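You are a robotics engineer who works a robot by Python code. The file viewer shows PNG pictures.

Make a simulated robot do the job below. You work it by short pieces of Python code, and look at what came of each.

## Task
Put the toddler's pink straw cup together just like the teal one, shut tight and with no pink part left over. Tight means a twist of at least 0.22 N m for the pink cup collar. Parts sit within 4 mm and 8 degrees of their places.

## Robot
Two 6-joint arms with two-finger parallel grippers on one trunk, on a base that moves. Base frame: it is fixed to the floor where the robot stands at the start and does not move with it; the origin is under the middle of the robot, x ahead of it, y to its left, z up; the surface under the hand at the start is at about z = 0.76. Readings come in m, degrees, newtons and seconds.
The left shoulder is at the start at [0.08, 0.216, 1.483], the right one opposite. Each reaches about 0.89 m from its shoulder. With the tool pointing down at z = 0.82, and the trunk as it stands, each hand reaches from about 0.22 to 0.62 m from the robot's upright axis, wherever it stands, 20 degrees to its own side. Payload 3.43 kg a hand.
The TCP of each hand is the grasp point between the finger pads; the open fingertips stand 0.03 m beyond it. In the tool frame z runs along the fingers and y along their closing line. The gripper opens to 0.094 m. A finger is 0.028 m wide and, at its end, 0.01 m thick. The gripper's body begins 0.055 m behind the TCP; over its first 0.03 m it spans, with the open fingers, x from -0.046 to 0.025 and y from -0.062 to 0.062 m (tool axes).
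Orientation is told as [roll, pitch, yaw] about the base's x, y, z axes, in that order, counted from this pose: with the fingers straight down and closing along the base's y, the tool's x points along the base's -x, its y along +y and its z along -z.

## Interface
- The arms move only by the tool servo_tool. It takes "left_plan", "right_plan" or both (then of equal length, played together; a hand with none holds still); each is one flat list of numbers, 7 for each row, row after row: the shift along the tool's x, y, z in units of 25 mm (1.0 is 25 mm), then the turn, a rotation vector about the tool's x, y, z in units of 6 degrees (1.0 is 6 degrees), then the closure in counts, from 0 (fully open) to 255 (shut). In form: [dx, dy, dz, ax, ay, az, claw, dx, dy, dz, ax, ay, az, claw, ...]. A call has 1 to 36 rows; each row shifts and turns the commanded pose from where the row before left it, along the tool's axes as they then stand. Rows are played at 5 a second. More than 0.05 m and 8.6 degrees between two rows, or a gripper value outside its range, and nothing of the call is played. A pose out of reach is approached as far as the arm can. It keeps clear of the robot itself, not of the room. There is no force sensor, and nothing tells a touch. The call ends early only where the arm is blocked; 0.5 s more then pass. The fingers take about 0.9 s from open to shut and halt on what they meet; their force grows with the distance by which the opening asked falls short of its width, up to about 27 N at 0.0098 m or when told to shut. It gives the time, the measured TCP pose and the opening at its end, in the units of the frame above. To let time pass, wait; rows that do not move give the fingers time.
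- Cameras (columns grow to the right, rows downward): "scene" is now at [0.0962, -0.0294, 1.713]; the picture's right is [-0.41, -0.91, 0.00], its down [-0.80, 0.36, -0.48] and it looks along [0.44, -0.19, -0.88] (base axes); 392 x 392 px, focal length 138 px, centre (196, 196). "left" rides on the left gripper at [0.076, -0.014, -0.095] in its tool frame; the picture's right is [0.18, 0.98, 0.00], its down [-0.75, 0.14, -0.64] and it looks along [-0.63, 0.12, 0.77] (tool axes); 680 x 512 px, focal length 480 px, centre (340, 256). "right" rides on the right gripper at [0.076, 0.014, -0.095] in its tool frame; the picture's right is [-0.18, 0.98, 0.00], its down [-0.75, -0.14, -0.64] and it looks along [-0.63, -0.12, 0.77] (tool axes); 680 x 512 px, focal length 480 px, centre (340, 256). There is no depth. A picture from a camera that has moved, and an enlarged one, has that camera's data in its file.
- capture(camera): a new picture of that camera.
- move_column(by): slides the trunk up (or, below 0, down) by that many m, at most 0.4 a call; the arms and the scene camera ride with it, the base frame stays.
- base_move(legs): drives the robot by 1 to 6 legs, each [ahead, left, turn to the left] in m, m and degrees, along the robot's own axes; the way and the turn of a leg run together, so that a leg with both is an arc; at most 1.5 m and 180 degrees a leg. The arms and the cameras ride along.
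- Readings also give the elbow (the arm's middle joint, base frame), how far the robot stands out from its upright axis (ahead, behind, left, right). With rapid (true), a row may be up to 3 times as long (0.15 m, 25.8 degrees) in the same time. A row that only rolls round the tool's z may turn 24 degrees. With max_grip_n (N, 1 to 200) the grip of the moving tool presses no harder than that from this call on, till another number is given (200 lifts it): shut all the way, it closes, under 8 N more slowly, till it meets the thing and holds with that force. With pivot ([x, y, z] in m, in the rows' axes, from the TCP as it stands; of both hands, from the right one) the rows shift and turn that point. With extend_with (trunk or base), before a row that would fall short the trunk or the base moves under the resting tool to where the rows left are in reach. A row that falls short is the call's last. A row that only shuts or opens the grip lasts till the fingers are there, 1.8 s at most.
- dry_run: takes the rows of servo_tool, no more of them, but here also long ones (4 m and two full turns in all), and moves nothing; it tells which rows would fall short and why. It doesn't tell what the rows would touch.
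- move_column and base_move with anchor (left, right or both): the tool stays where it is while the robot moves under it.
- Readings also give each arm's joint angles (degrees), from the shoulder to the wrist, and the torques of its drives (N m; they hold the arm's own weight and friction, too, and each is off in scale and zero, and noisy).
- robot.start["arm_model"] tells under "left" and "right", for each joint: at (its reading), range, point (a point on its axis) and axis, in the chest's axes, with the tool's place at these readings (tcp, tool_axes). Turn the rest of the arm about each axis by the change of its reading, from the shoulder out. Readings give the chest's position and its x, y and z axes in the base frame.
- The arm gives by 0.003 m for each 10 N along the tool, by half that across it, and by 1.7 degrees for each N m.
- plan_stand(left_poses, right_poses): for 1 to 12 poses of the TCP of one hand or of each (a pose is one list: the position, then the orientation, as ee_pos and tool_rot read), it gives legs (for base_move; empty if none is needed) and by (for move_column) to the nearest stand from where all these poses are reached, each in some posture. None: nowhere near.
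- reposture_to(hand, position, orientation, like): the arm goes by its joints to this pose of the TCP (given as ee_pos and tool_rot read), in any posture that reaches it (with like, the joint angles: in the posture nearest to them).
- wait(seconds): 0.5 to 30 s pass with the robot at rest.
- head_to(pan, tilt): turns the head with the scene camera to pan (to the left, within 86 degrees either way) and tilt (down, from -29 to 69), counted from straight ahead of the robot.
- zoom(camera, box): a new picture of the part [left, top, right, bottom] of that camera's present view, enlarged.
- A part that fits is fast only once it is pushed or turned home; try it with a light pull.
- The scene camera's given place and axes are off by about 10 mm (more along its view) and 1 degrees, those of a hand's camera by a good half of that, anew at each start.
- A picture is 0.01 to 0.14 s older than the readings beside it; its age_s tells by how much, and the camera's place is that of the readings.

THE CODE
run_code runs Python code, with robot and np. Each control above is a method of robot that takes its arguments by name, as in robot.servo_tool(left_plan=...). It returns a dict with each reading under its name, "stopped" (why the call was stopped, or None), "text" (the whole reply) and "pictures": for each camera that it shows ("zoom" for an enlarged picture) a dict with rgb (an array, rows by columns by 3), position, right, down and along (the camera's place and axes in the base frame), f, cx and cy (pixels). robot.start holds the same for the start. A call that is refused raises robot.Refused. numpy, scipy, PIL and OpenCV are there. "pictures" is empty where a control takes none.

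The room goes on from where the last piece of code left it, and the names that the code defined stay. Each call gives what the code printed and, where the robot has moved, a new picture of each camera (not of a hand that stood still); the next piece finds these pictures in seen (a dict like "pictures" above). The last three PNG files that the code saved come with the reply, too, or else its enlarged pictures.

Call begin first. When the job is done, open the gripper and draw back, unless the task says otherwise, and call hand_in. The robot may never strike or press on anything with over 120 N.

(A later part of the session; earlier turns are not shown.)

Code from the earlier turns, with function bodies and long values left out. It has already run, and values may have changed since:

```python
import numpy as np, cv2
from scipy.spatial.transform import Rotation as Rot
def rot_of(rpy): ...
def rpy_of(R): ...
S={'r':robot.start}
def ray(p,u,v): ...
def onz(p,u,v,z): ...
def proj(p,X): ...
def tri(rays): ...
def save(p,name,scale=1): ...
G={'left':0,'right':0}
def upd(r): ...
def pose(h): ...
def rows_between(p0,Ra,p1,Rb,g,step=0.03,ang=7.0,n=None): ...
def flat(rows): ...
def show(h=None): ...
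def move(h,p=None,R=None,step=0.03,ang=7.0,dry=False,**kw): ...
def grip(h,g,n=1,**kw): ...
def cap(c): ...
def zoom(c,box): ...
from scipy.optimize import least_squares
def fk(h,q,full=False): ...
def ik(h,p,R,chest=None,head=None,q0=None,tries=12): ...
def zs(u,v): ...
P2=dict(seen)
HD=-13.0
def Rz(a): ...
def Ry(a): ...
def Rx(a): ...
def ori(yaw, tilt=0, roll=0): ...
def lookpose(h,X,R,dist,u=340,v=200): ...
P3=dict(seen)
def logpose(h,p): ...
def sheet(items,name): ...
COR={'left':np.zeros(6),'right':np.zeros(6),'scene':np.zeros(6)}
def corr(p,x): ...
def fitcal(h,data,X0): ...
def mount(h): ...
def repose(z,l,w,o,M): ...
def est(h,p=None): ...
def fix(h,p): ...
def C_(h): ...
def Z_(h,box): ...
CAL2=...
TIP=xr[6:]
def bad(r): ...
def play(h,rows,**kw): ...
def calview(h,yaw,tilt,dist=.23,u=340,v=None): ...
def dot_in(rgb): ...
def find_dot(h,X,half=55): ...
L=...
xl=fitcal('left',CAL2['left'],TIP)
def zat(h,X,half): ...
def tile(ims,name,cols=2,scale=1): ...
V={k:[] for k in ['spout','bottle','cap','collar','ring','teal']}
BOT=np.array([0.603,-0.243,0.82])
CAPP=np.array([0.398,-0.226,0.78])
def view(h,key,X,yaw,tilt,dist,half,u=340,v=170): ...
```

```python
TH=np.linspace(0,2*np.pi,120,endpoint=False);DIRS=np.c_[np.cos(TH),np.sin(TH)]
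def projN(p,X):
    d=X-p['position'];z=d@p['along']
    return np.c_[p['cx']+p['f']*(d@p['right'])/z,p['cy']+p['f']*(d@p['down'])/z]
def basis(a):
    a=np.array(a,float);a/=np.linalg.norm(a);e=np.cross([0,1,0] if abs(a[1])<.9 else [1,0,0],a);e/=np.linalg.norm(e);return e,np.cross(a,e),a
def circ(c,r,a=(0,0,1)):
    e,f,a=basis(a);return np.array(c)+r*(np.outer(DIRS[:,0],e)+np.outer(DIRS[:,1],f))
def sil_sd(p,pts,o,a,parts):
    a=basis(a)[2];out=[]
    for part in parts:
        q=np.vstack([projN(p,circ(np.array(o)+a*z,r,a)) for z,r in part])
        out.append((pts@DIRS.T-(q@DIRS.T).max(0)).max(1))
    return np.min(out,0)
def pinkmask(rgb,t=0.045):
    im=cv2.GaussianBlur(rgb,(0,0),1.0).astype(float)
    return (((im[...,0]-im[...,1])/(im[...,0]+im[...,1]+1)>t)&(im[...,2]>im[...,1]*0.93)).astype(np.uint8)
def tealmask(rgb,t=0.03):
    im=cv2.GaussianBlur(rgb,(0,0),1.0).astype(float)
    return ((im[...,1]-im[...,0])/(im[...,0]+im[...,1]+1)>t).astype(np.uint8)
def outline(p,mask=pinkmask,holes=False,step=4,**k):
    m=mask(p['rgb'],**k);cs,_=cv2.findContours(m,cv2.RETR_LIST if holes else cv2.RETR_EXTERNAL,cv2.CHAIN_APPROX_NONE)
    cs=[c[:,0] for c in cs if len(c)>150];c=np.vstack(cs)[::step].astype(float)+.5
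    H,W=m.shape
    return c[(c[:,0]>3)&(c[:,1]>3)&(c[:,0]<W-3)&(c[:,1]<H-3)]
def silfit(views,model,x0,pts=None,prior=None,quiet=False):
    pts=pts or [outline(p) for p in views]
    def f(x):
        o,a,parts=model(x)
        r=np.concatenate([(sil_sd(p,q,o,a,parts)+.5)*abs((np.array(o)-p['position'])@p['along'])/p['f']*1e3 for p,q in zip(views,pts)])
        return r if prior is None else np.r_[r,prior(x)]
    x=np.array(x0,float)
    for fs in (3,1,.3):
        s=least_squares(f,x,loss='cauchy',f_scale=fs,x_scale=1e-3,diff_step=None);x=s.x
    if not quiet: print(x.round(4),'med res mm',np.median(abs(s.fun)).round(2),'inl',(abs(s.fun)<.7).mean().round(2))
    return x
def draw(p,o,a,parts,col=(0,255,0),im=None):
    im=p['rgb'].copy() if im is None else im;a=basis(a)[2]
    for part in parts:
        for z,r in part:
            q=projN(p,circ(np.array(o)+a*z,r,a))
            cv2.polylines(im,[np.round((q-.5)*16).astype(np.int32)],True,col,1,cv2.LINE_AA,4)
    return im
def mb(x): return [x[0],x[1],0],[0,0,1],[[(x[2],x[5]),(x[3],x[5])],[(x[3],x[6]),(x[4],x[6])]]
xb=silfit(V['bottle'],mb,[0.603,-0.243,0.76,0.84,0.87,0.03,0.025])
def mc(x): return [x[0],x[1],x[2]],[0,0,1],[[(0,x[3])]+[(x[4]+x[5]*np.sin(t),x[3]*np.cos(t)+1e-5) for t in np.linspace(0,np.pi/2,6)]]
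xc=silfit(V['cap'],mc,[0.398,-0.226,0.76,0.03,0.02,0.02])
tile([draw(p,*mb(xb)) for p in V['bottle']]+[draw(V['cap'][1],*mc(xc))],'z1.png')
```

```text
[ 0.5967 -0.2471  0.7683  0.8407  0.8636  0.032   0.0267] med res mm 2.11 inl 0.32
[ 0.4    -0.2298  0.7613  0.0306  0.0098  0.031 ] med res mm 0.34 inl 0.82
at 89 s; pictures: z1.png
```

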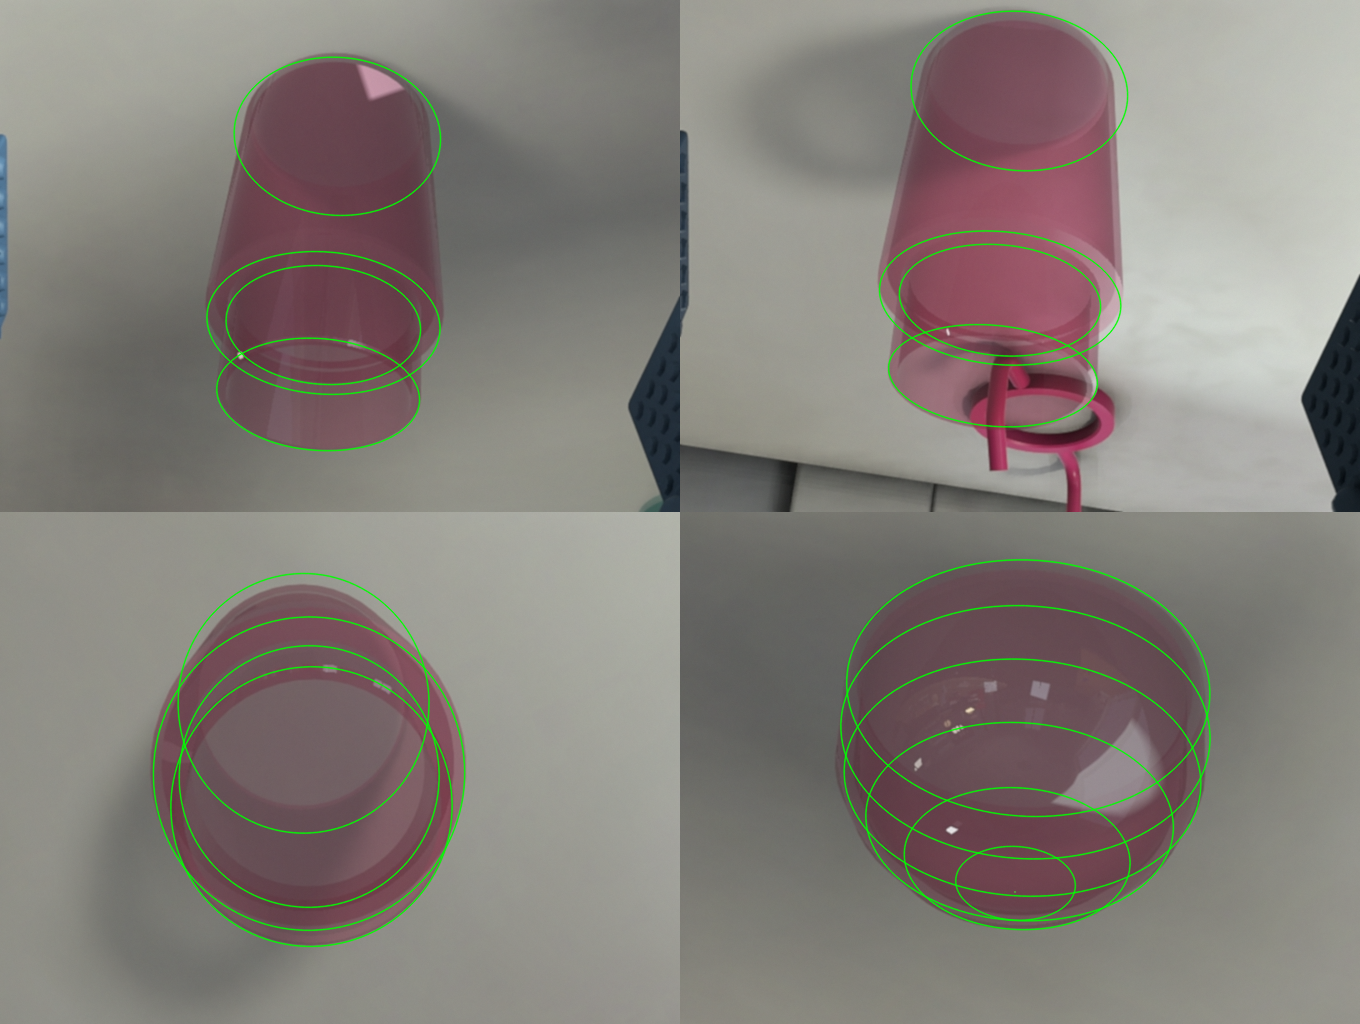

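```python
def mb(x): return [x[0],x[1],0],[0,0,1],[[(x[2],x[7]),(x[3],x[5])],[(x[3],x[6]),(x[4],x[6])]]
xb=silfit(V['bottle'],mb,[0.5967,-0.2471,0.76,0.835,0.8636,0.033,0.0267,0.029])
tile([draw(p,*mb(xb)) for p in V['bottle']],'z1.png',cols=3,scale=.75)
COL=np.array([0.652,0.094,0.78]);RNG=np.array([0.81,-0.222,0.775])
view('left','ring',RNG,-20,20,.30,.10)
view('left','ring',RNG,-65,25,.30,.10)
view('left','collar',COL,55,15,.29,.055)
view('left','collar',COL,-10,30,.29,.055)
view('left','collar',COL,-50,-5,.27,.055,v=120)
tile(V['collar'],'z2.png',cols=3,scale=.75);tile(V['ring'],'z3.png');show('left')
```

```text
[ 0.5966 -0.2471  0.7649  0.8363  0.8636  0.033   0.0268  0.0289] med res mm 0.53 inl 0.57
ring [ 0.69  -0.194  0.906]
ring [ 0.74  -0.108  0.895]
Traceback (most recent call last):
  File "code24", line 7, in <module>
    view('left','ring',RNG,-65,25,.30,.10)
    ~~~~^^^^^^^^^^^^^^^^^^^^^^^^^^^^^^^^^^
  File "code22", line 19, in view
    assert p[2]>0.9
           ^^^^^^^^
AssertionError
at 91 s; pictures: scene, left, z1.png
```

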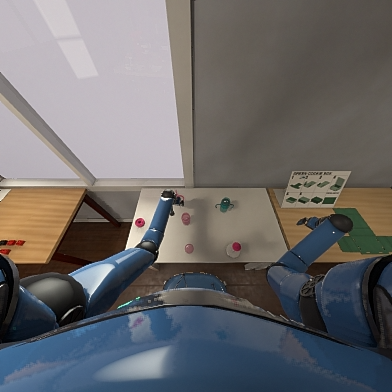

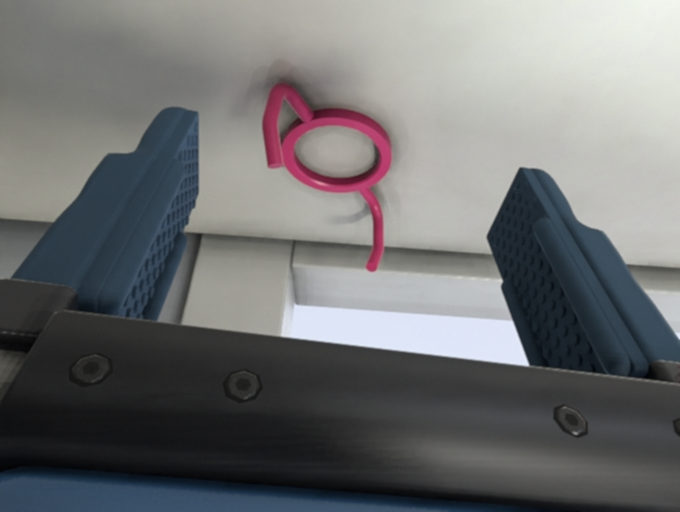

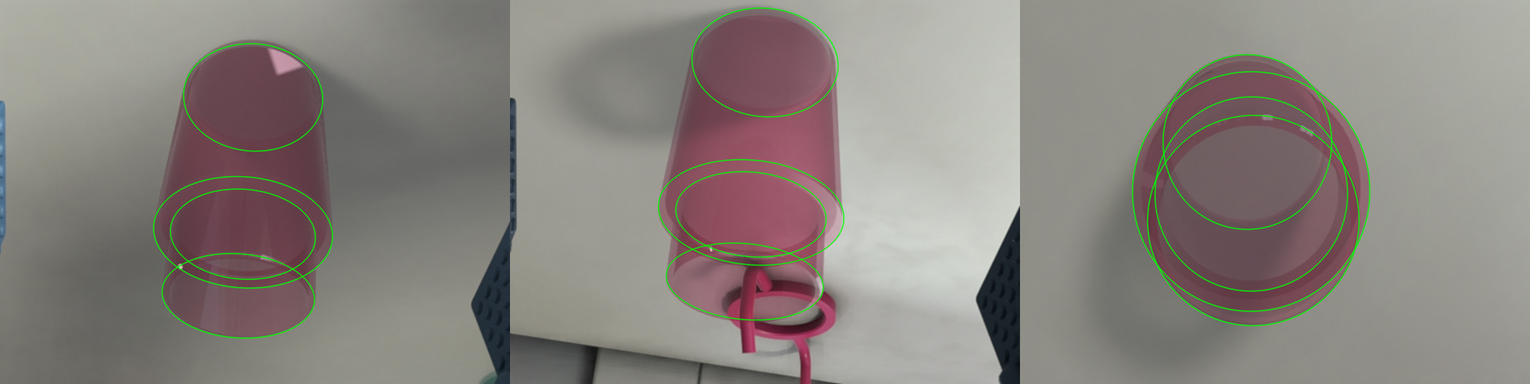

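```python
view('left','ring',RNG,-65,25,.32,.10)
view('left','collar',COL,55,15,.30,.055)
view('left','collar',COL,-10,30,.33,.055,v=150)
view('left','collar',COL,-50,-5,.27,.055,v=120)
tile(V['collar'],'z2.png',cols=2);tile(V['ring'],'z3.png');show('left')
```

```text
ring [ 0.731 -0.094  0.906]
collar [ 0.601 -0.005  0.921]
collar [0.49  0.107 0.914]
["left hand out of reach, approached as far as the arm can: row 9 (row 9: the arm would meet the robot's body; short by 0.016 m and 7.0 degrees)"]
collar [0.634 0.103 0.933]
left [0.6329 0.1032 0.9347] [-0.3, 5.2, -50.0] w 0.0938 q [24.0, 18.5, 0.0, 75.9, -4.5, -97.1, -61.4] tq [-0.26, 12.95, 0.27, 8.24, -0.35, -0.3, -0.09]
t 101.4 stopped None chest [0.0598, -0.1925, 1.4836] base [0.0589, -0.1928, -13.0]
at 101 s; pictures: scene, left, z2.png, z3.png
```

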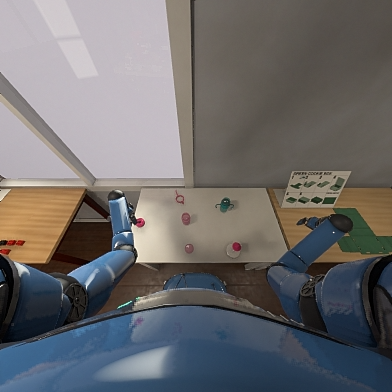

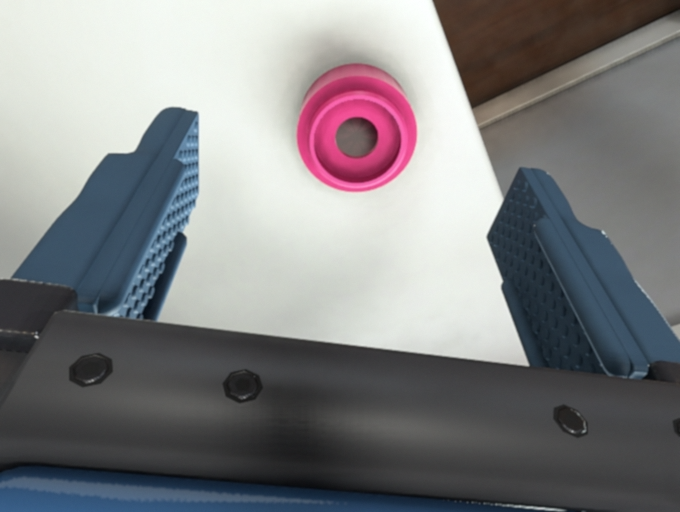

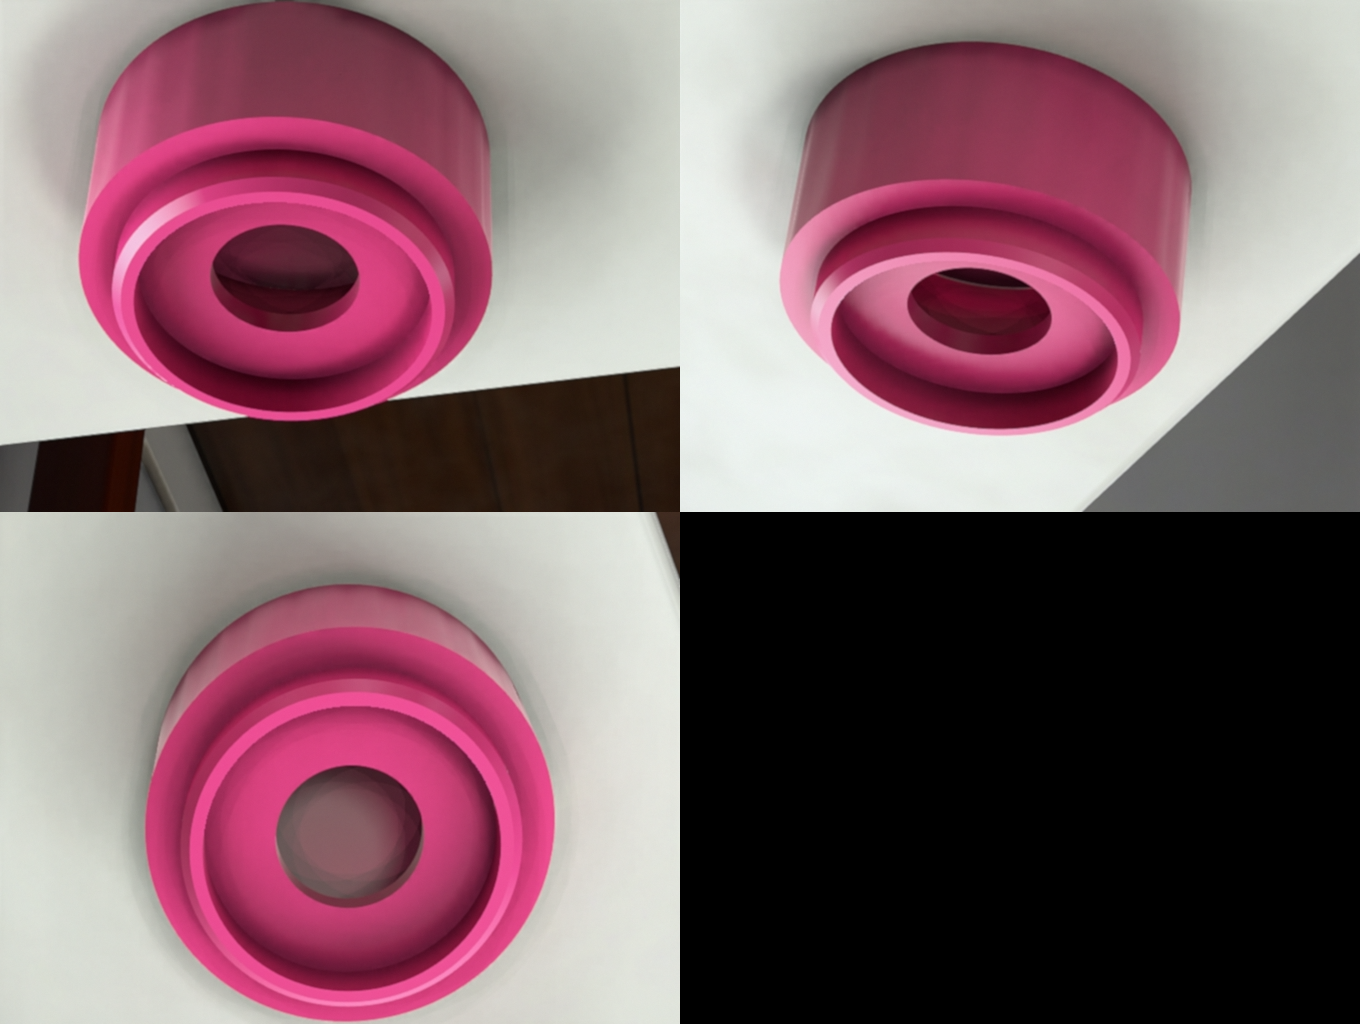

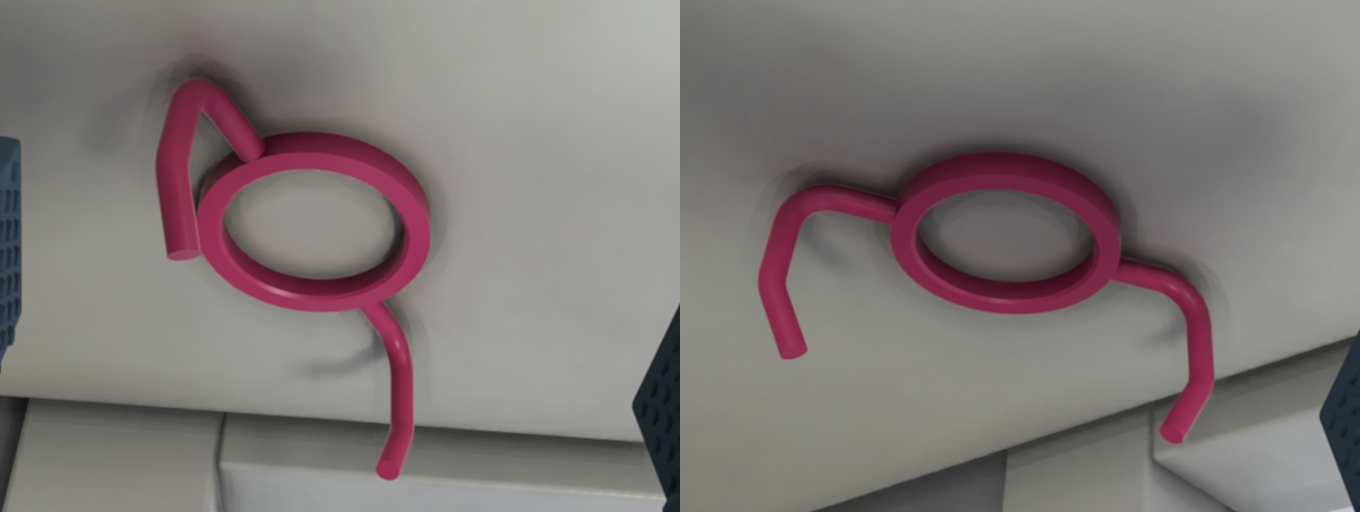

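```python
def mcol(x): return [x[0],x[1],0],[0,0,1],[[(x[2],x[5]),(x[3],x[5])],[(x[3],x[6]+.0015),(x[4]-.002,x[6]+.0015),(x[4],x[6])]]
xcol=silfit(V['collar'],mcol,[0.648,0.094,0.762,0.788,0.796,0.032,0.025],pts=[outline(p,t=0.12) for p in V['collar']])
# ring
V['ring']+= [corr(P3['ringz'],COR['left'])]
for n,(a,b) in dict(near=((182,254),(113,353)),far=((388,470),(492,436))).items():
    print(n,tri([ray(V['ring'][0],*a),ray(V['ring'][1],*b)]))
def contours(p,**k):
    m=pinkmask(p['rgb'],**k);cs,hi=cv2.findContours(m,cv2.RETR_CCOMP,cv2.CHAIN_APPROX_NONE)
    return [(c[:,0].astype(float)+.5,h[3]>=0) for c,h in zip(cs,hi[0]) if len(c)>150]
def ringres(p,out,inn,o,a,ro,ri,t):
    a=basis(a)[2];o=np.array(o);k=abs((o-p['position'])@p['along'])/p['f']*1e3
    r1=sil_sd(p,out,o,a,[[(-t/2,ro),(t/2,ro)]])+.5
    r2=np.maximum(sil_sd(p,inn,o,a,[[(-t/2,ri)]]),sil_sd(p,inn,o,a,[[(t/2,ri)]]))-.5 if len(inn) else []
    return np.r_[r1,r2]*k
def ringpts(p,t=0.2):
    cs=contours(p,t=t)
    out=np.vstack([c for c,h in cs if not h])[::3];hs=sorted([c for c,h in cs if h],key=len)
    return out,(hs[-1][::3] if hs else np.zeros((0,2)))
RP=[ringpts(p) for p in V['ring']]
f=lambda x:np.concatenate([ringres(p,o,i,x[:3],[0,0,1],*x[3:]) for p,(o,i) in zip(V['ring'],RP)])
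x=np.array([0.81,-0.222,0.766,0.035,0.028,0.008])
for fs in (3,1,.3): x=least_squares(f,x,loss='cauchy',f_scale=fs,x_scale=1e-3).x
xring=x;print('ring',x.round(4))
def mring(x): return x[:3],[0,0,1],[[(-x[5]/2,x[3]),(x[5]/2,x[3]),(x[5]/2,x[4])]]
tile([draw(p,*mring(xring)) for p in V['ring']]+[draw(p,*mcol(xcol)) for p in V['collar']],'z1.png',cols=3,scale=.75)
# spout
sv=V['spout']+[corr(CAL2['right'][i][0],COR['right']) for i in (7,)]
def msp(x):
    return TIP,[x[0],x[1],1],[[(0,x[2]),(-.012,x[3])],[(-.012,x[3]),(-.022,x[4]),(-x[5],x[4])],[(-x[5],x[6]),(-x[5]-x[7],x[6])],[(-x[5],.0035),(-.08,.0035)]]
sv=V['spout']+[corr(z,COR['right']) for z,c in CAL2['right'][:10]]
xs=silfit(sv,msp,[0,0,0.005,0.0055,0.008,0.03,0.026,0.002],pts=[outline(p,t=0.25) for p in sv])
tile([draw(p,*msp(xs)) for p in [sv[0],sv[8]]],'z2.png')
```

```text
[0.6598 0.0893 0.7605 0.7877 0.7936 0.033  0.0266] med res mm 0.43 inl 0.64
near (array([ 0.75658896, -0.2480155 ,  0.81845892]), [0.00027011006936366065, 0.0002701100693634533])
far (array([ 0.86290581, -0.21278174,  0.81834267]), [0.0003767002222097149, 0.0003767002222099358])
ring [ 0.8114 -0.2326  0.7626  0.0357  0.0279  0.0072]
[ 0.0021 -0.001   0.0048  0.005   0.0097  0.0308  0.0267  0.0048] med res mm 0.12 inl 0.96
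at 101 s; pictures: z1.png, z2.png
```

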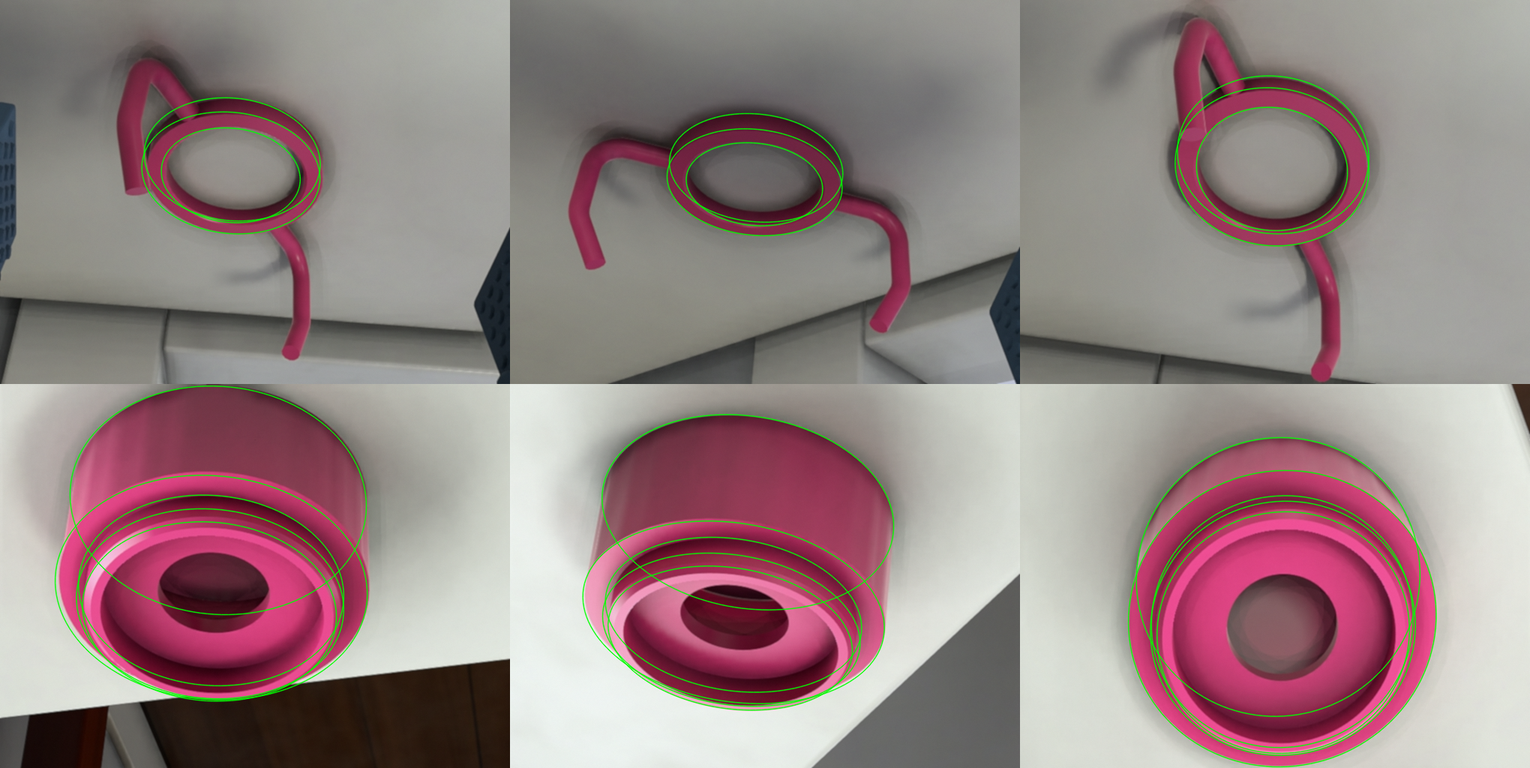

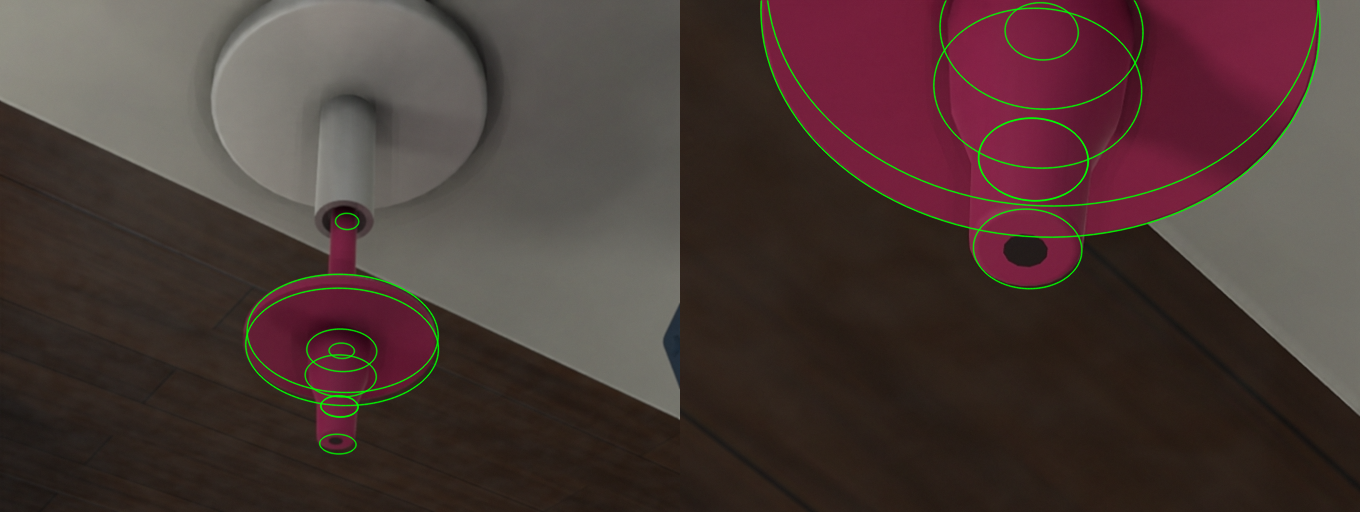

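```python
def intool(p,u,v,axis,val):
    o,d=ray(p,u,v);o=p['R'].T@(o-p['T']);d=p['R'].T@d
    return o+d*(val-o[axis])/d[axis]
a=C_('right');b=C_('left')
for uv,y in [((174,167),-.047),((208,243),-.047),((529,102),.047),((524,192),.047)]: print('R',intool(a,*uv,1,y).round(4))
for uv,y in [((198,112),-.047),((198,196),-.047),((521,168),.047),((487,237),.047)]: print('L',intool(b,*uv,1,y).round(4))
tv=[corr(P3['tealz'],COR['right']),corr(P2['tealz'],COR['left'])]
def mt(x):
    return [x[0],x[1],0],[0,0,1],[[(0.7605,0.0285),(x[2],0.033)],[(x[2],.0355),(x[2]+.008,.0355)],[(x[2]+.009,.0327),(x[3],.0327)],[(x[3],.030)]+[(x[3]+x[4]+x[5]*np.sin(t),.030*np.cos(t)+1e-5) for t in np.linspace(0,np.pi/2,4)]]
xt=silfit(tv,mt,[0.645,-0.56,0.835,0.871,0.012,0.029],pts=[outline(p,tealmask) for p in tv])
tile([draw(p,*mt(xt)) for p in tv],'z1.png')
print(robot.plan_stand(left_poses=[[0.81,-0.231,0.79,0,0,-26.7],[0.81,-0.231,0.9,0,0,-26.7]])['text'])
n=Rz(HD)[:,0];l=Rz(HD)[:,1];c0=np.array(S['r']['chest position'])
for fw,dz in [(0.04,-.2),(0.06,-.15),(0.06,-.2),(0.06,-.25),(0.08,-.15)]:
    print(fw,dz,[ik('left',[0.81,-0.231,z],ori(-26.7),chest=c0+n*fw+[0,0,dz],tries=1) for z in (0.79,0.9)])
```

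```text
R [ 0.0146 -0.047   0.0276]
R [-0.0115 -0.047   0.0265]
R [0.0146 0.047  0.028 ]
R [-0.0119  0.047   0.0272]
L [ 0.0139 -0.047   0.0286]
L [-0.0137 -0.047   0.0279]
L [0.0148 0.047  0.0267]
L [-0.0116  0.047   0.027 ]
[ 0.6362 -0.5538  0.8359  0.8745  0.0115  0.0276] med res mm 5.03 inl 0.2
legs: [[0.075, 0.0, 0.0], [0.0, 0.0, -15.0]]
by: -0.2
0.04 -0.2 [[], [[-7.7, 51.5, 0.0, 48.5, -0.0, -99.9, -6.0]]]
0.06 -0.15 [[], [[-8.0, 46.0, 0.0, 50.1, -0.0, -96.1, -5.7]]]
0.06 -0.2 [[[-8.0, 48.3, 0.0, 34.8, -0.0, -83.1, -5.7]], [[-8.0, 46.7, 0.0, 57.7, -0.0, -104.4, -5.7]]]
0.06 -0.25 [[[-8.0, 46.0, 0.0, 48.2, -0.0, -94.2, -5.7]], [[-8.0, 48.8, 0.0, 62.8, -0.0, -111.6, -5.7]]]
0.08 -0.15 [[[-8.3, 46.4, 0.0, 29.0, -0.0, -75.4, -5.4]], [[-8.3, 41.3, 0.0, 58.8, -0.0, -100.1, -5.4]]]
at 101 s; pictures: scene, z1.png
```

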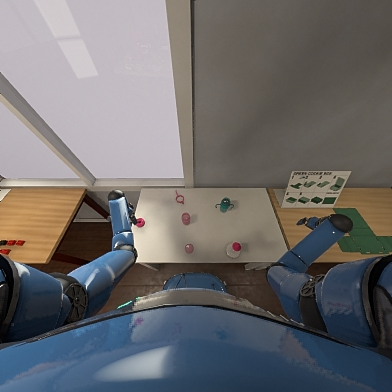

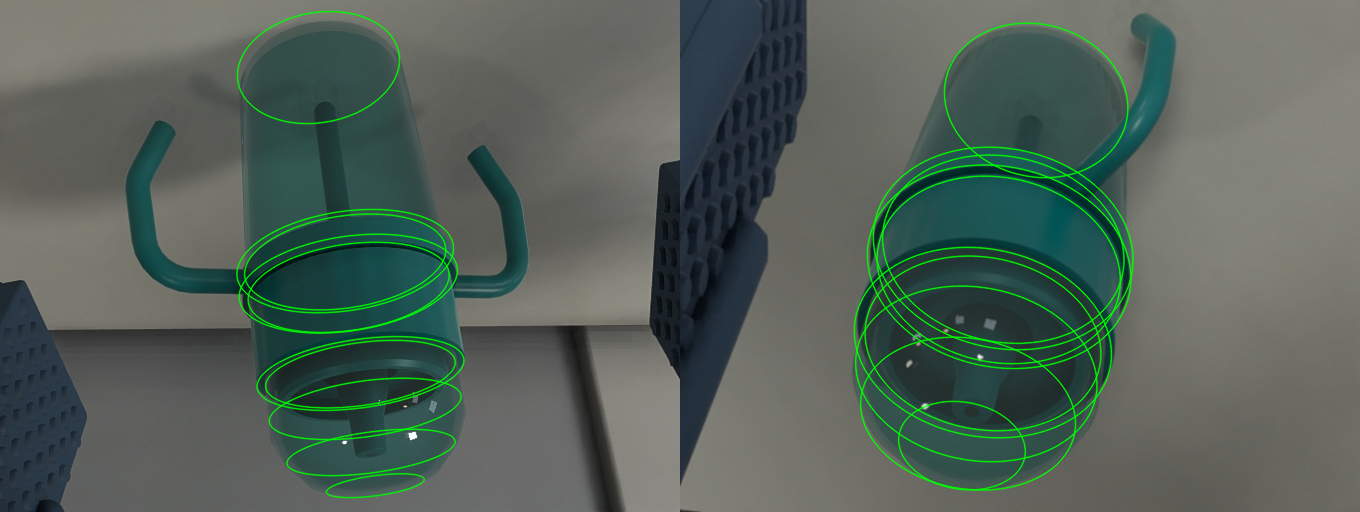

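```python
c1=c0+n*0.06+[0,0,-.21]
def W(f,s,z,c=c1): q=c+n*f+l*s; return np.array([q[0],q[1],z])
for rl in (0,45,90,135,180,-45,-90,-135):
    # left points to -s, right points to +s
    print(rl,'L',ik('left',W(.42,0.025,1.05),ori(HD-90,90,rl),chest=c1,tries=5),'\n    R',ik('right',W(.42,-0.02,1.05),ori(HD+90,90,rl),chest=c1,tries=5))
B=np.array([0.5966,-0.2471,0.76])
for yaw in (20,45,70):
    for t in (80,70):
        R=ori(yaw,t,180);print('hold',yaw,t,ik('right',B+[0,0,.048]-R[:,2]*.012,R,chest=c1,tries=6),ik('right',B+[0,0,.048]-R[:,2]*.012,R,chest=c1+[0,0,.15],tries=6))
for z in (0.86,0.92,0.98,1.02): print(z,ik('right',[B[0],B[1],z],ori(0),chest=c1,tries=1),ik('right',[B[0],B[1],z],ori(0),chest=c1+[0,0,.18],tries=1))
```

```text
0 L [[2.4, 2.4, 0.0, 119.7, 91.3, -92.1, -58.0]] 
    R [[1.6, 2.3, 0.0, 119.7, 90.8, -91.3, -58.0]]
45 L [[2.4, 2.4, 0.0, 119.7, 91.3, -92.1, -103.0]] 
    R [[1.6, 2.3, 0.0, 119.7, 90.8, -91.3, -13.0]]
90 L [[2.4, 2.4, 0.0, 119.7, 91.3, -92.1, -148.0], [2.4, 2.4, 0.0, 119.7, -88.7, 92.0, 32.0]] 
    R [[1.6, 2.3, 0.0, 119.7, 90.8, -91.3, 32.0], [1.6, 2.3, 0.0, 119.7, -89.2, 91.3, -148.0]]
135 L [[2.4, 2.4, 0.0, 119.7, -88.7, 92.0, -13.0], [2.4, 2.4, 0.0, 119.7, 91.3, -92.1, 167.0]] 
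    R [[1.6, 2.3, 0.0, 119.7, 90.8, -91.3, 77.0], [1.6, 2.3, 0.0, 119.7, -89.2, 91.3, -103.0]]
180 L [[2.4, 2.4, 0.0, 119.7, 91.3, -92.1, 122.0], [2.4, 2.4, 0.0, 119.7, -88.7, 92.0, -58.0]] 
    R [[1.6, 2.3, 0.0, 119.7, 90.8, -91.3, 122.0], [1.6, 2.3, 0.0, 119.7, -89.1, 91.3, -58.0]]
-45 L [[2.4, 2.4, 0.0, 119.7, 91.3, -92.1, -13.0]] 
    R [[1.6, 2.3, 0.0, 119.7, 90.8, -91.3, -103.0]]
-90 L [[2.4, 2.4, 0.0, 119.7, 91.3, -92.1, 32.0], [2.4, 2.4, 0.0, 119.7, -88.7, 92.0, -148.0]] 
    R [[1.6, 2.3, 0.0, 119.7, -89.1, 91.3, 32.0], [1.6, 2.3, 0.0, 119.7, 90.8, -91.3, -148.0]]
-135 L [[2.4, 2.4, 0.0, 119.7, 91.3, -92.1, 77.0], [2.4, 2.4, 0.0, 119.7, -88.7, 92.0, -103.0]] 
    R [[1.6, 2.3, 0.0, 119.7, 90.8, -91.3, 167.0], [1.6, 2.3, 0.0, 119.7, -89.1, 91.3, -13.0]]
hold 20 80 [[-37.6, -12.1, 0.0, 96.8, 136.3, 6.6, 44.3]] [[-37.6, 0.0, 0.0, 54.2, 10.3, 26.1, 171.5]]
hold 20 70 [] [[-37.4, -3.1, 0.0, 66.0, 30.7, 8.2, 151.1], [-37.4, -3.1, 0.0, 66.0, -149.3, -8.2, -28.9]]
hold 45 80 [[-19.8, -7.9, 0.0, 93.0, 80.1, -38.2, 94.8], [-19.9, -7.9, 0.0, 93.0, -99.9, 38.1, -85.2]] [[-19.8, 5.0, 0.0, 48.1, 118.2, -43.7, 45.7], [-19.8, 5.0, 0.0, 48.1, -61.8, 43.6, -134.3]]
hold 45 70 [[-21.0, -7.5, 0.0, 99.2, 57.2, -42.3, 116.6], [-21.0, -7.5, 0.0, 99.2, -122.8, 42.3, -63.4]] [[-21.0, 1.1, 0.0, 61.4, 94.5, -34.6, 70.1], [-21.0, 1.1, 0.0, 61.4, -85.5, 34.6, -109.9]]
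hold 70 80 [[-10.9, 4.4, 0.0, 79.8, 81.4, -71.4, 87.1], [-10.9, 4.3, 0.0, 79.8, -98.6, 71.4, -92.9]] []
hold 70 70 [[-12.3, 3.9, 0.0, 86.9, 68.7, -72.2, 97.6], [-12.3, 3.9, 0.0, 86.9, -111.3, 72.2, -82.4]] [[-12.3, 15.3, 0.0, 42.2, 82.2, -63.6, 62.8], [-12.3, 15.3, 0.0, 42.2, -97.8, 63.5, -117.2]]
0.86 [] [[-35.6, 22.8, 0.0, 61.5, -0.0, -84.2, 22.6]]
0.92 [] [[-35.6, 21.4, 0.0, 74.3, -0.0, -95.8, 22.6]]
0.98 [] [[-35.6, 22.2, 0.0, 84.0, -0.0, -106.1, 22.6]]
1.02 [] [[-35.6, 23.7, 0.0, 89.0, -0.0, -112.7, 22.6]]
at 101 s; pictures: none, as the robot has not moved
```

```python
def Wc(f,s,z): return W(f,s,z,np.array(S['r']['chest position']))
r=move('right',Wc(.42,-.42,1.12),ori(HD,30,0))
if not bad(r): r=move('right',Wc(.42,-.22,1.27),ori(HD+90,90,90))
show('right')
if not bad(r): r=move('left',[0.70,-0.10,1.05],ori(-26.7,20))
if not bad(r): r=move('left',[0.72,-0.19,1.17],ori(-26.7,30))
show()
```

```text
['right hand out of reach, approached as far as the arm can: row 2 (row 2: joint 5 at its end (1 is at the shoulder); short by 0.008 m and 3.0 degrees)']
right [ 0.38   -0.6771  1.1378] [11.1, -27.6, -16.0] w 0.094 q [41.5, 5.7, 0.0, 127.5, 28.6, -115.0, -24.8] tq [0.27, 7.71, -0.41, 4.09, 0.36, 0.6, 0.02]
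t 104.3 stopped None chest [0.0597, -0.1917, 1.4809] base [0.0589, -0.1928, -13.0]
left [0.6338 0.1038 0.9334] [-0.2, 5.2, -49.8] w 0.0938 q [24.0, 18.4, 0.0, 76.0, -4.5, -97.1, -61.3] tq [-0.45, 13.54, 0.3, 8.85, -0.37, -0.26, -0.09]
right [ 0.38   -0.6771  1.1378] [11.1, -27.6, -16.0] w 0.094 q [41.5, 5.7, 0.0, 127.5, 28.6, -115.0, -24.8] tq [0.27, 7.71, -0.41, 4.09, 0.36, 0.6, 0.02]
t 104.3 stopped None chest [0.0597, -0.1917, 1.4809] base [0.0589, -0.1928, -13.0]
at 104 s; pictures: scene, right
```

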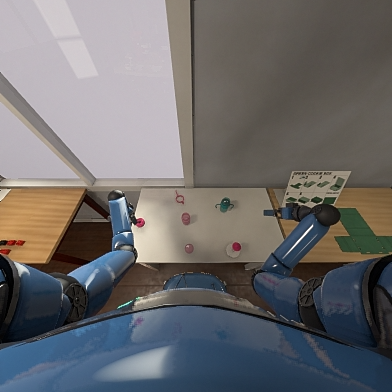

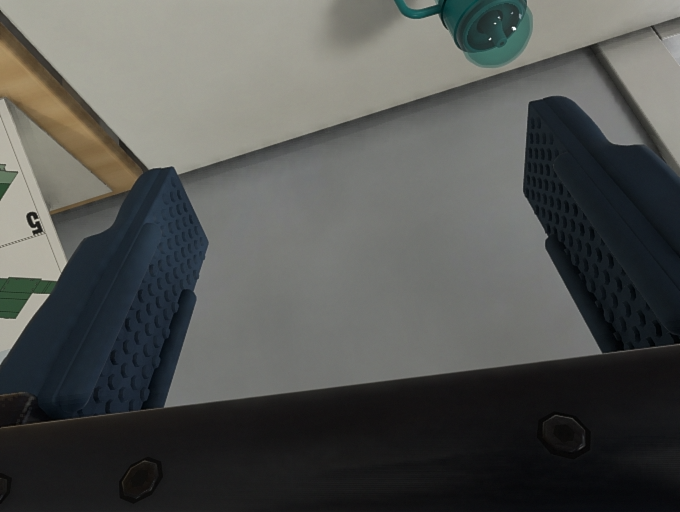

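```python
def fkw(h,q):
    C=np.array(S['r']['chest axes']).T;P,R=fk(h,q);return C@P+S['r']['chest position'],C@R
def rows_via(h,poses,step=0.03,ang=7.0):
    p0,Ra=pose(h);rows=[]
    for p,R in poses:
        rows+=rows_between(p0,Ra,p,R,G[h],step,ang);p0,Ra=p,R
    return rows
def jpath(h,q1,step=0.03,ang=7.0):
    q0=np.array(S['r'][h+'_joint angles']);q1=np.array(q1,float)
    ps=[fkw(h,q0+(q1-q0)*t) for t in np.linspace(0,1,121)]
    out=[];last=ps[0]
    for a,b in zip(ps[:-1],ps[1:]):
        if np.linalg.norm(b[0]-last[0])>step or np.degrees(Rot.from_matrix(last[1].T@b[1]).magnitude())>ang: out.append(a);last=a
    return out+[ps[-1]]
def jmove(h,p,R,zmin=0.96,dry=False,step=0.03,ang=7.0,like=None):
    q0=np.array(S['r'][h+'_joint angles'] if like is None else like)
    sols=ik(h,p,R,tries=6)
    if not sols: print('no ik');return {'stopped':'no ik'}
    q1=min(sols,key=lambda q:np.abs(np.array(q)-q0).sum())
    path=jpath(h,q1,step,ang);P=np.array([a for a,b in path])
    print(h,'to',q1,'n',len(path),'box',P.min(0).round(3),P.max(0).round(3))
    if dry: return path
    if P[:,2].min()<zmin: print('too low');return {'stopped':'low'}
    return play(h,rows_via(h,path,step*1.3,ang*1.15))
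r=jmove('right',Wc(.42,-.22,1.27),ori(HD+90,90,90))
if not bad(r): r=move('left',[0.70,-0.05,1.02],ori(-26.7,20))
if not bad(r): r=jmove('left',[0.72,-0.19,1.17],ori(-26.7,30))
show()
```

```text
no ik
left [0.6338 0.1038 0.9334] [-0.2, 5.2, -49.8] w 0.0938 q [24.0, 18.4, 0.0, 76.0, -4.5, -97.1, -61.3] tq [-0.45, 13.54, 0.3, 8.85, -0.37, -0.26, -0.09]
right [ 0.38   -0.6771  1.1378] [11.1, -27.6, -16.0] w 0.094 q [41.5, 5.7, 0.0, 127.5, 28.6, -115.0, -24.8] tq [0.27, 7.71, -0.41, 4.09, 0.36, 0.6, 0.02]
t 104.3 stopped None chest [0.0597, -0.1917, 1.4809] base [0.0589, -0.1928, -13.0]
at 104 s; pictures: none, as the robot has not moved
```

```python
r=jmove('right',Wc(.40,-.13,1.27),ori(HD+80,90,90))
if not bad(r): r=move('left',[0.70,0.03,1.02],ori(-26.7,20))
if not bad(r): r=jmove('left',[0.73,-0.15,1.17],ori(-26.7,30))
show()
```

```text
right to [22.2, -1.6, 0.0, 126.7, 97.1, -100.0, 35.7] n 14 box [ 0.397 -0.652  1.141] [ 0.445 -0.408  1.27 ]
left to [-0.1, 26.7, 0.0, 102.8, 6.9, -100.2, -10.7] n 9 box [ 0.71  -0.15   1.037] [0.733 0.01  1.17 ]
left [ 0.7278 -0.1501  1.1679] [0.4, -29.8, -27.2] w 0.0938 q [-0.2, 26.2, 0.0, 102.8, 6.6, -99.9, -11.1] tq [-0.05, 15.61, 0.23, 7.46, 0.06, 0.32, -0.23]
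right [ 0.4177 -0.4064  1.2698] [89.8, 0.1, -22.9] w 0.094 q [22.0, -2.0, 0.0, 127.0, 96.9, -100.0, 35.8] tq [-0.19, 6.1, -0.38, 4.27, 0.9, 0.84, 0.03]
t 111.4 stopped None chest [0.0597, -0.1911, 1.4809] base [0.0589, -0.1928, -13.0]
at 111 s; pictures: scene, right, left
```

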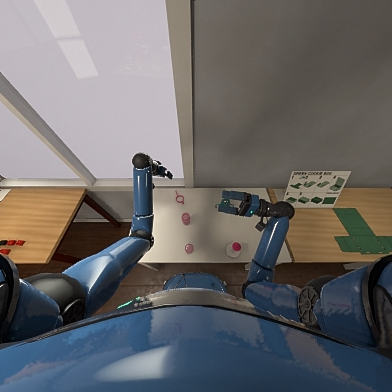

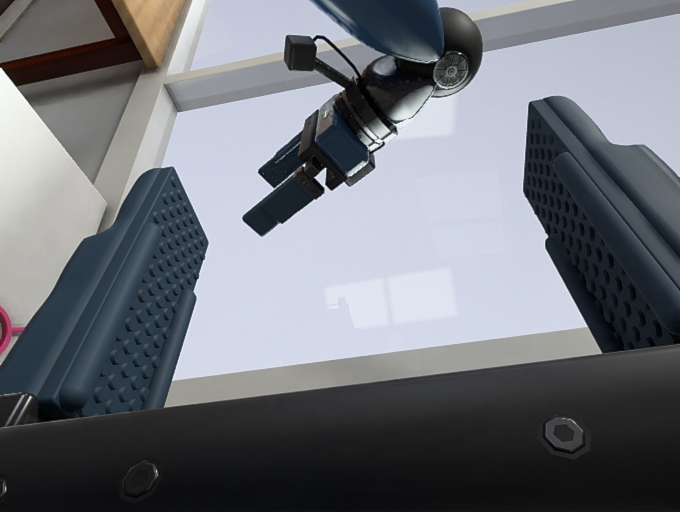

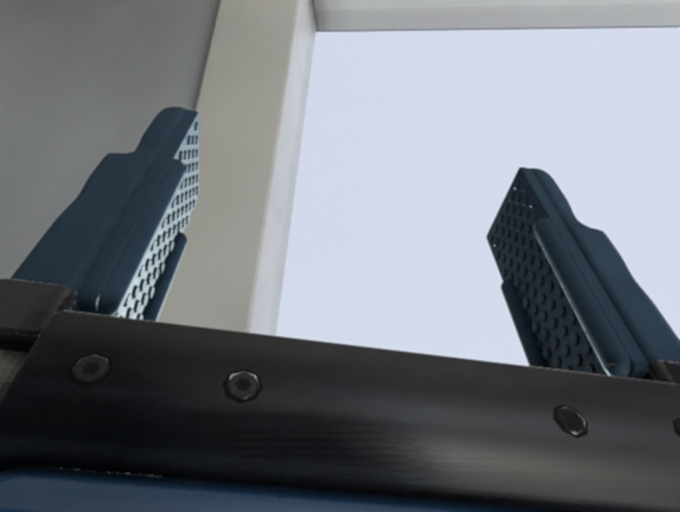

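```python
r=upd(robot.base_move(legs=[[0.06,0,0]]));print(r['stopped'],r['robot x, y, heading'])
if not r['stopped']:
    r=upd(robot.move_column(by=-0.12));print(r['stopped'],r['left_elbow'],r['right_elbow'])
if not r['stopped']:
    r=upd(robot.move_column(by=-0.09));print(r['stopped'],r['left_elbow'],r['right_elbow'])
show()
print([ik('left',[0.81,-0.231,z],ori(-26.7),tries=1) for z in (0.79,0.9)])
```

```text
None [0.1191, -0.2114, -13.2]
None [0.4303, -0.0574, 1.055] [0.1649, -0.4494, 0.9977]
None [0.43, -0.0581, 0.9643] [0.164, -0.4482, 0.9109]
left [ 0.7848 -0.1645  0.958 ] [0.3, -29.9, -27.2] w 0.0938 q [-0.2, 26.2, 0.0, 102.9, 6.6, -99.9, -11.1] tq [-0.7, 14.7, -0.32, 8.15, -0.12, 0.32, -0.16]
right [ 0.4763 -0.4214  1.0605] [90.3, 0.1, -23.0] w 0.094 q [22.1, -2.0, 0.0, 126.7, 97.3, -99.8, 35.4] tq [-0.15, 5.78, -0.52, 4.12, 0.85, 0.76, -0.02]
t 116.9 stopped None chest [0.1159, -0.2049, 1.2727] base [0.1188, -0.2114, -13.2]
[[[-8.0, 48.3, 0.0, 36.7, -0.0, -85.0, -5.7]], [[-8.0, 47.6, 0.0, 57.9, -0.0, -105.5, -5.7]]]
at 117 s; pictures: scene, right, left
```

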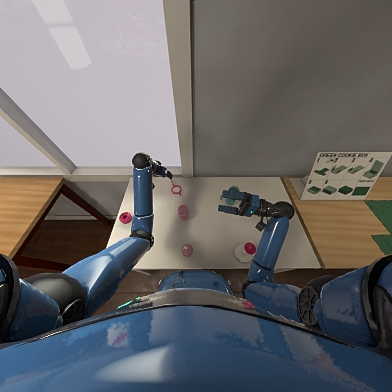

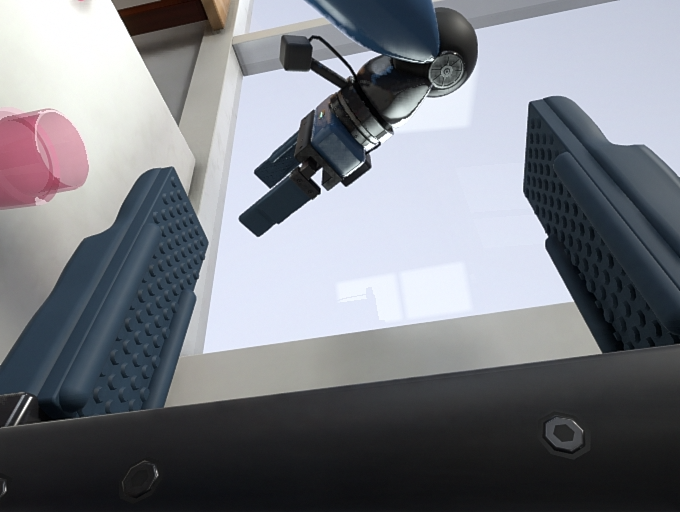

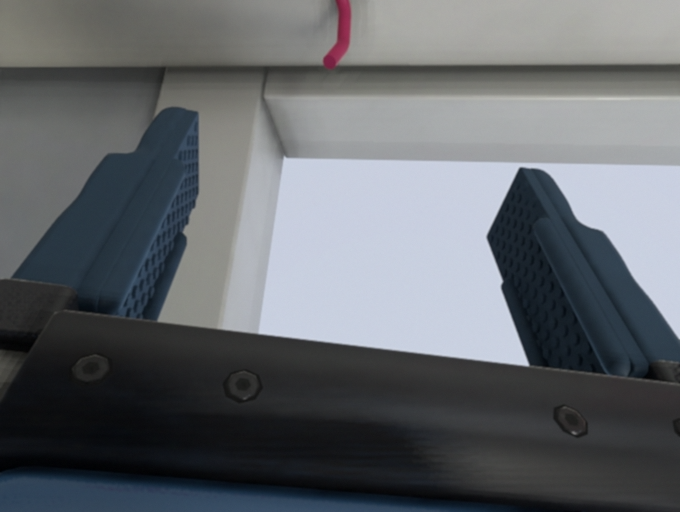

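```python
def goto(h,p,R=None,tol=0.0008,n=3,**kw):
    "move and trim with the averaged pose estimate"
    p=np.array(p,float);R=est(h)[1] if R is None else R
    for i in range(n):
        T,Rc=est(h,cap(h))
        if i and np.linalg.norm(T-p)<tol and np.degrees(Rot.from_matrix(Rc.T@R).magnitude())<.4: break
        r=play(h,rows_between(T,Rc,p,R,G[h],kw.get('step',.02),kw.get('ang',6)))
        if bad(r): break
    T,Rc=est(h,cap(h));print(h,'at',T.round(4),rpy_of(Rc).round(1),'w',S['r'][h+'_width'])
    return S['r']
goto('left',[0.80,-0.226,0.875],ori(-26.7))
z=zat('left',[0.81,-0.231,0.775],0.10);o,i=ringpts(z)
f=lambda x:ringres(z,o,i,[x[0],x[1],0.7638],[0,0,1],x[2],x[3],.0075)
x=np.array([0.81,-0.231,0.0357,0.028])
for fs in (3,1,.3): x=least_squares(f,x,loss='cauchy',f_scale=fs,x_scale=1e-3).x
print(x.round(4));save(draw(z,*mring([x[0],x[1],.7638,x[2],x[3],.0075])),'z1.png');show('left')
```

```text
left at [ 0.8    -0.2256  0.876 ] [ -0.2  -0.3 -26.9] w 0.0938
[ 0.8104 -0.231   0.0352  0.0276]
left [ 0.8004 -0.2258  0.8745] [-0.2, -0.2, -26.9] w 0.0938 q [-7.8, 44.1, 0.0, 60.3, 0.2, -104.0, -6.0] tq [0.07, 21.19, -0.04, 7.92, -0.17, -0.23, -0.13]
t 119.6 stopped None chest [0.1159, -0.2053, 1.2735] base [0.1188, -0.2113, -13.2]
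at 120 s; pictures: scene, left, z1.png
```

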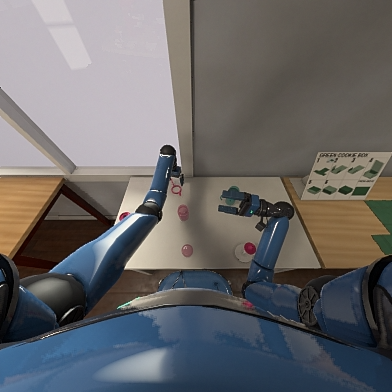

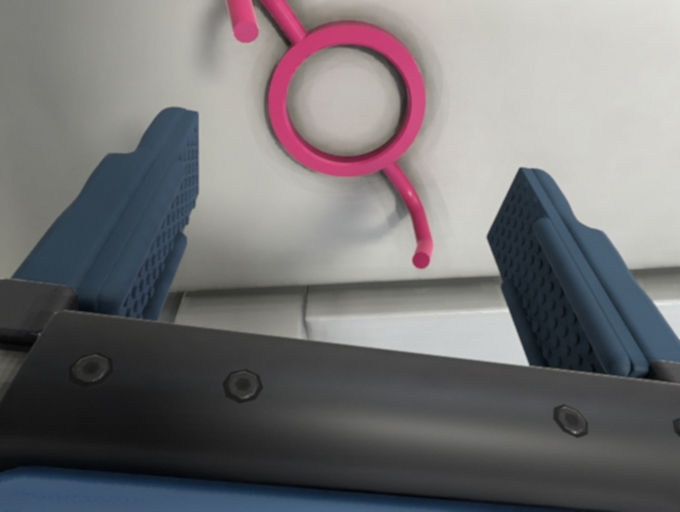

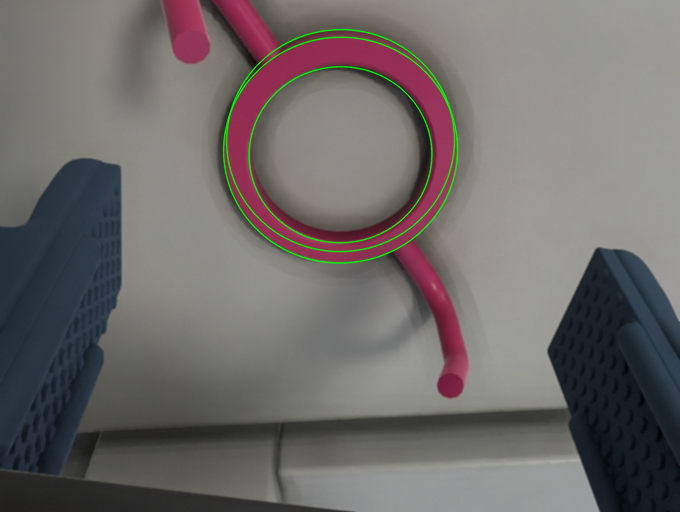

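```python
goto('left',[0.8104,-0.231,0.83],ori(-26.7))
goto('left',[0.8104,-0.231,0.795],ori(-26.7),step=.01)
goto('left',[0.8104,-0.231,0.7905],ori(-26.7),step=.005,n=2)
show('left')
```

```text
left at [ 0.8102 -0.2304  0.8301] [  0.1   0.1 -26.8] w 0.0938
left at [ 0.8099 -0.2311  0.7945] [  0.3  -0.3 -26.8] w 0.0938
left at [ 0.8106 -0.2315  0.7907] [ -0.3   0.1 -26.8] w 0.0938
left [ 0.8111 -0.2311  0.7902] [-0.2, 0.2, -26.8] w 0.0938 q [-7.9, 48.6, 0.0, 36.2, 0.3, -84.9, -5.9] tq [-0.52, 20.83, 0.04, 7.66, -0.13, -0.17, -0.21]
t 124.2 stopped None chest [0.1155, -0.2061, 1.2723] base [0.1188, -0.2113, -13.2]
at 124 s; pictures: scene, left
```

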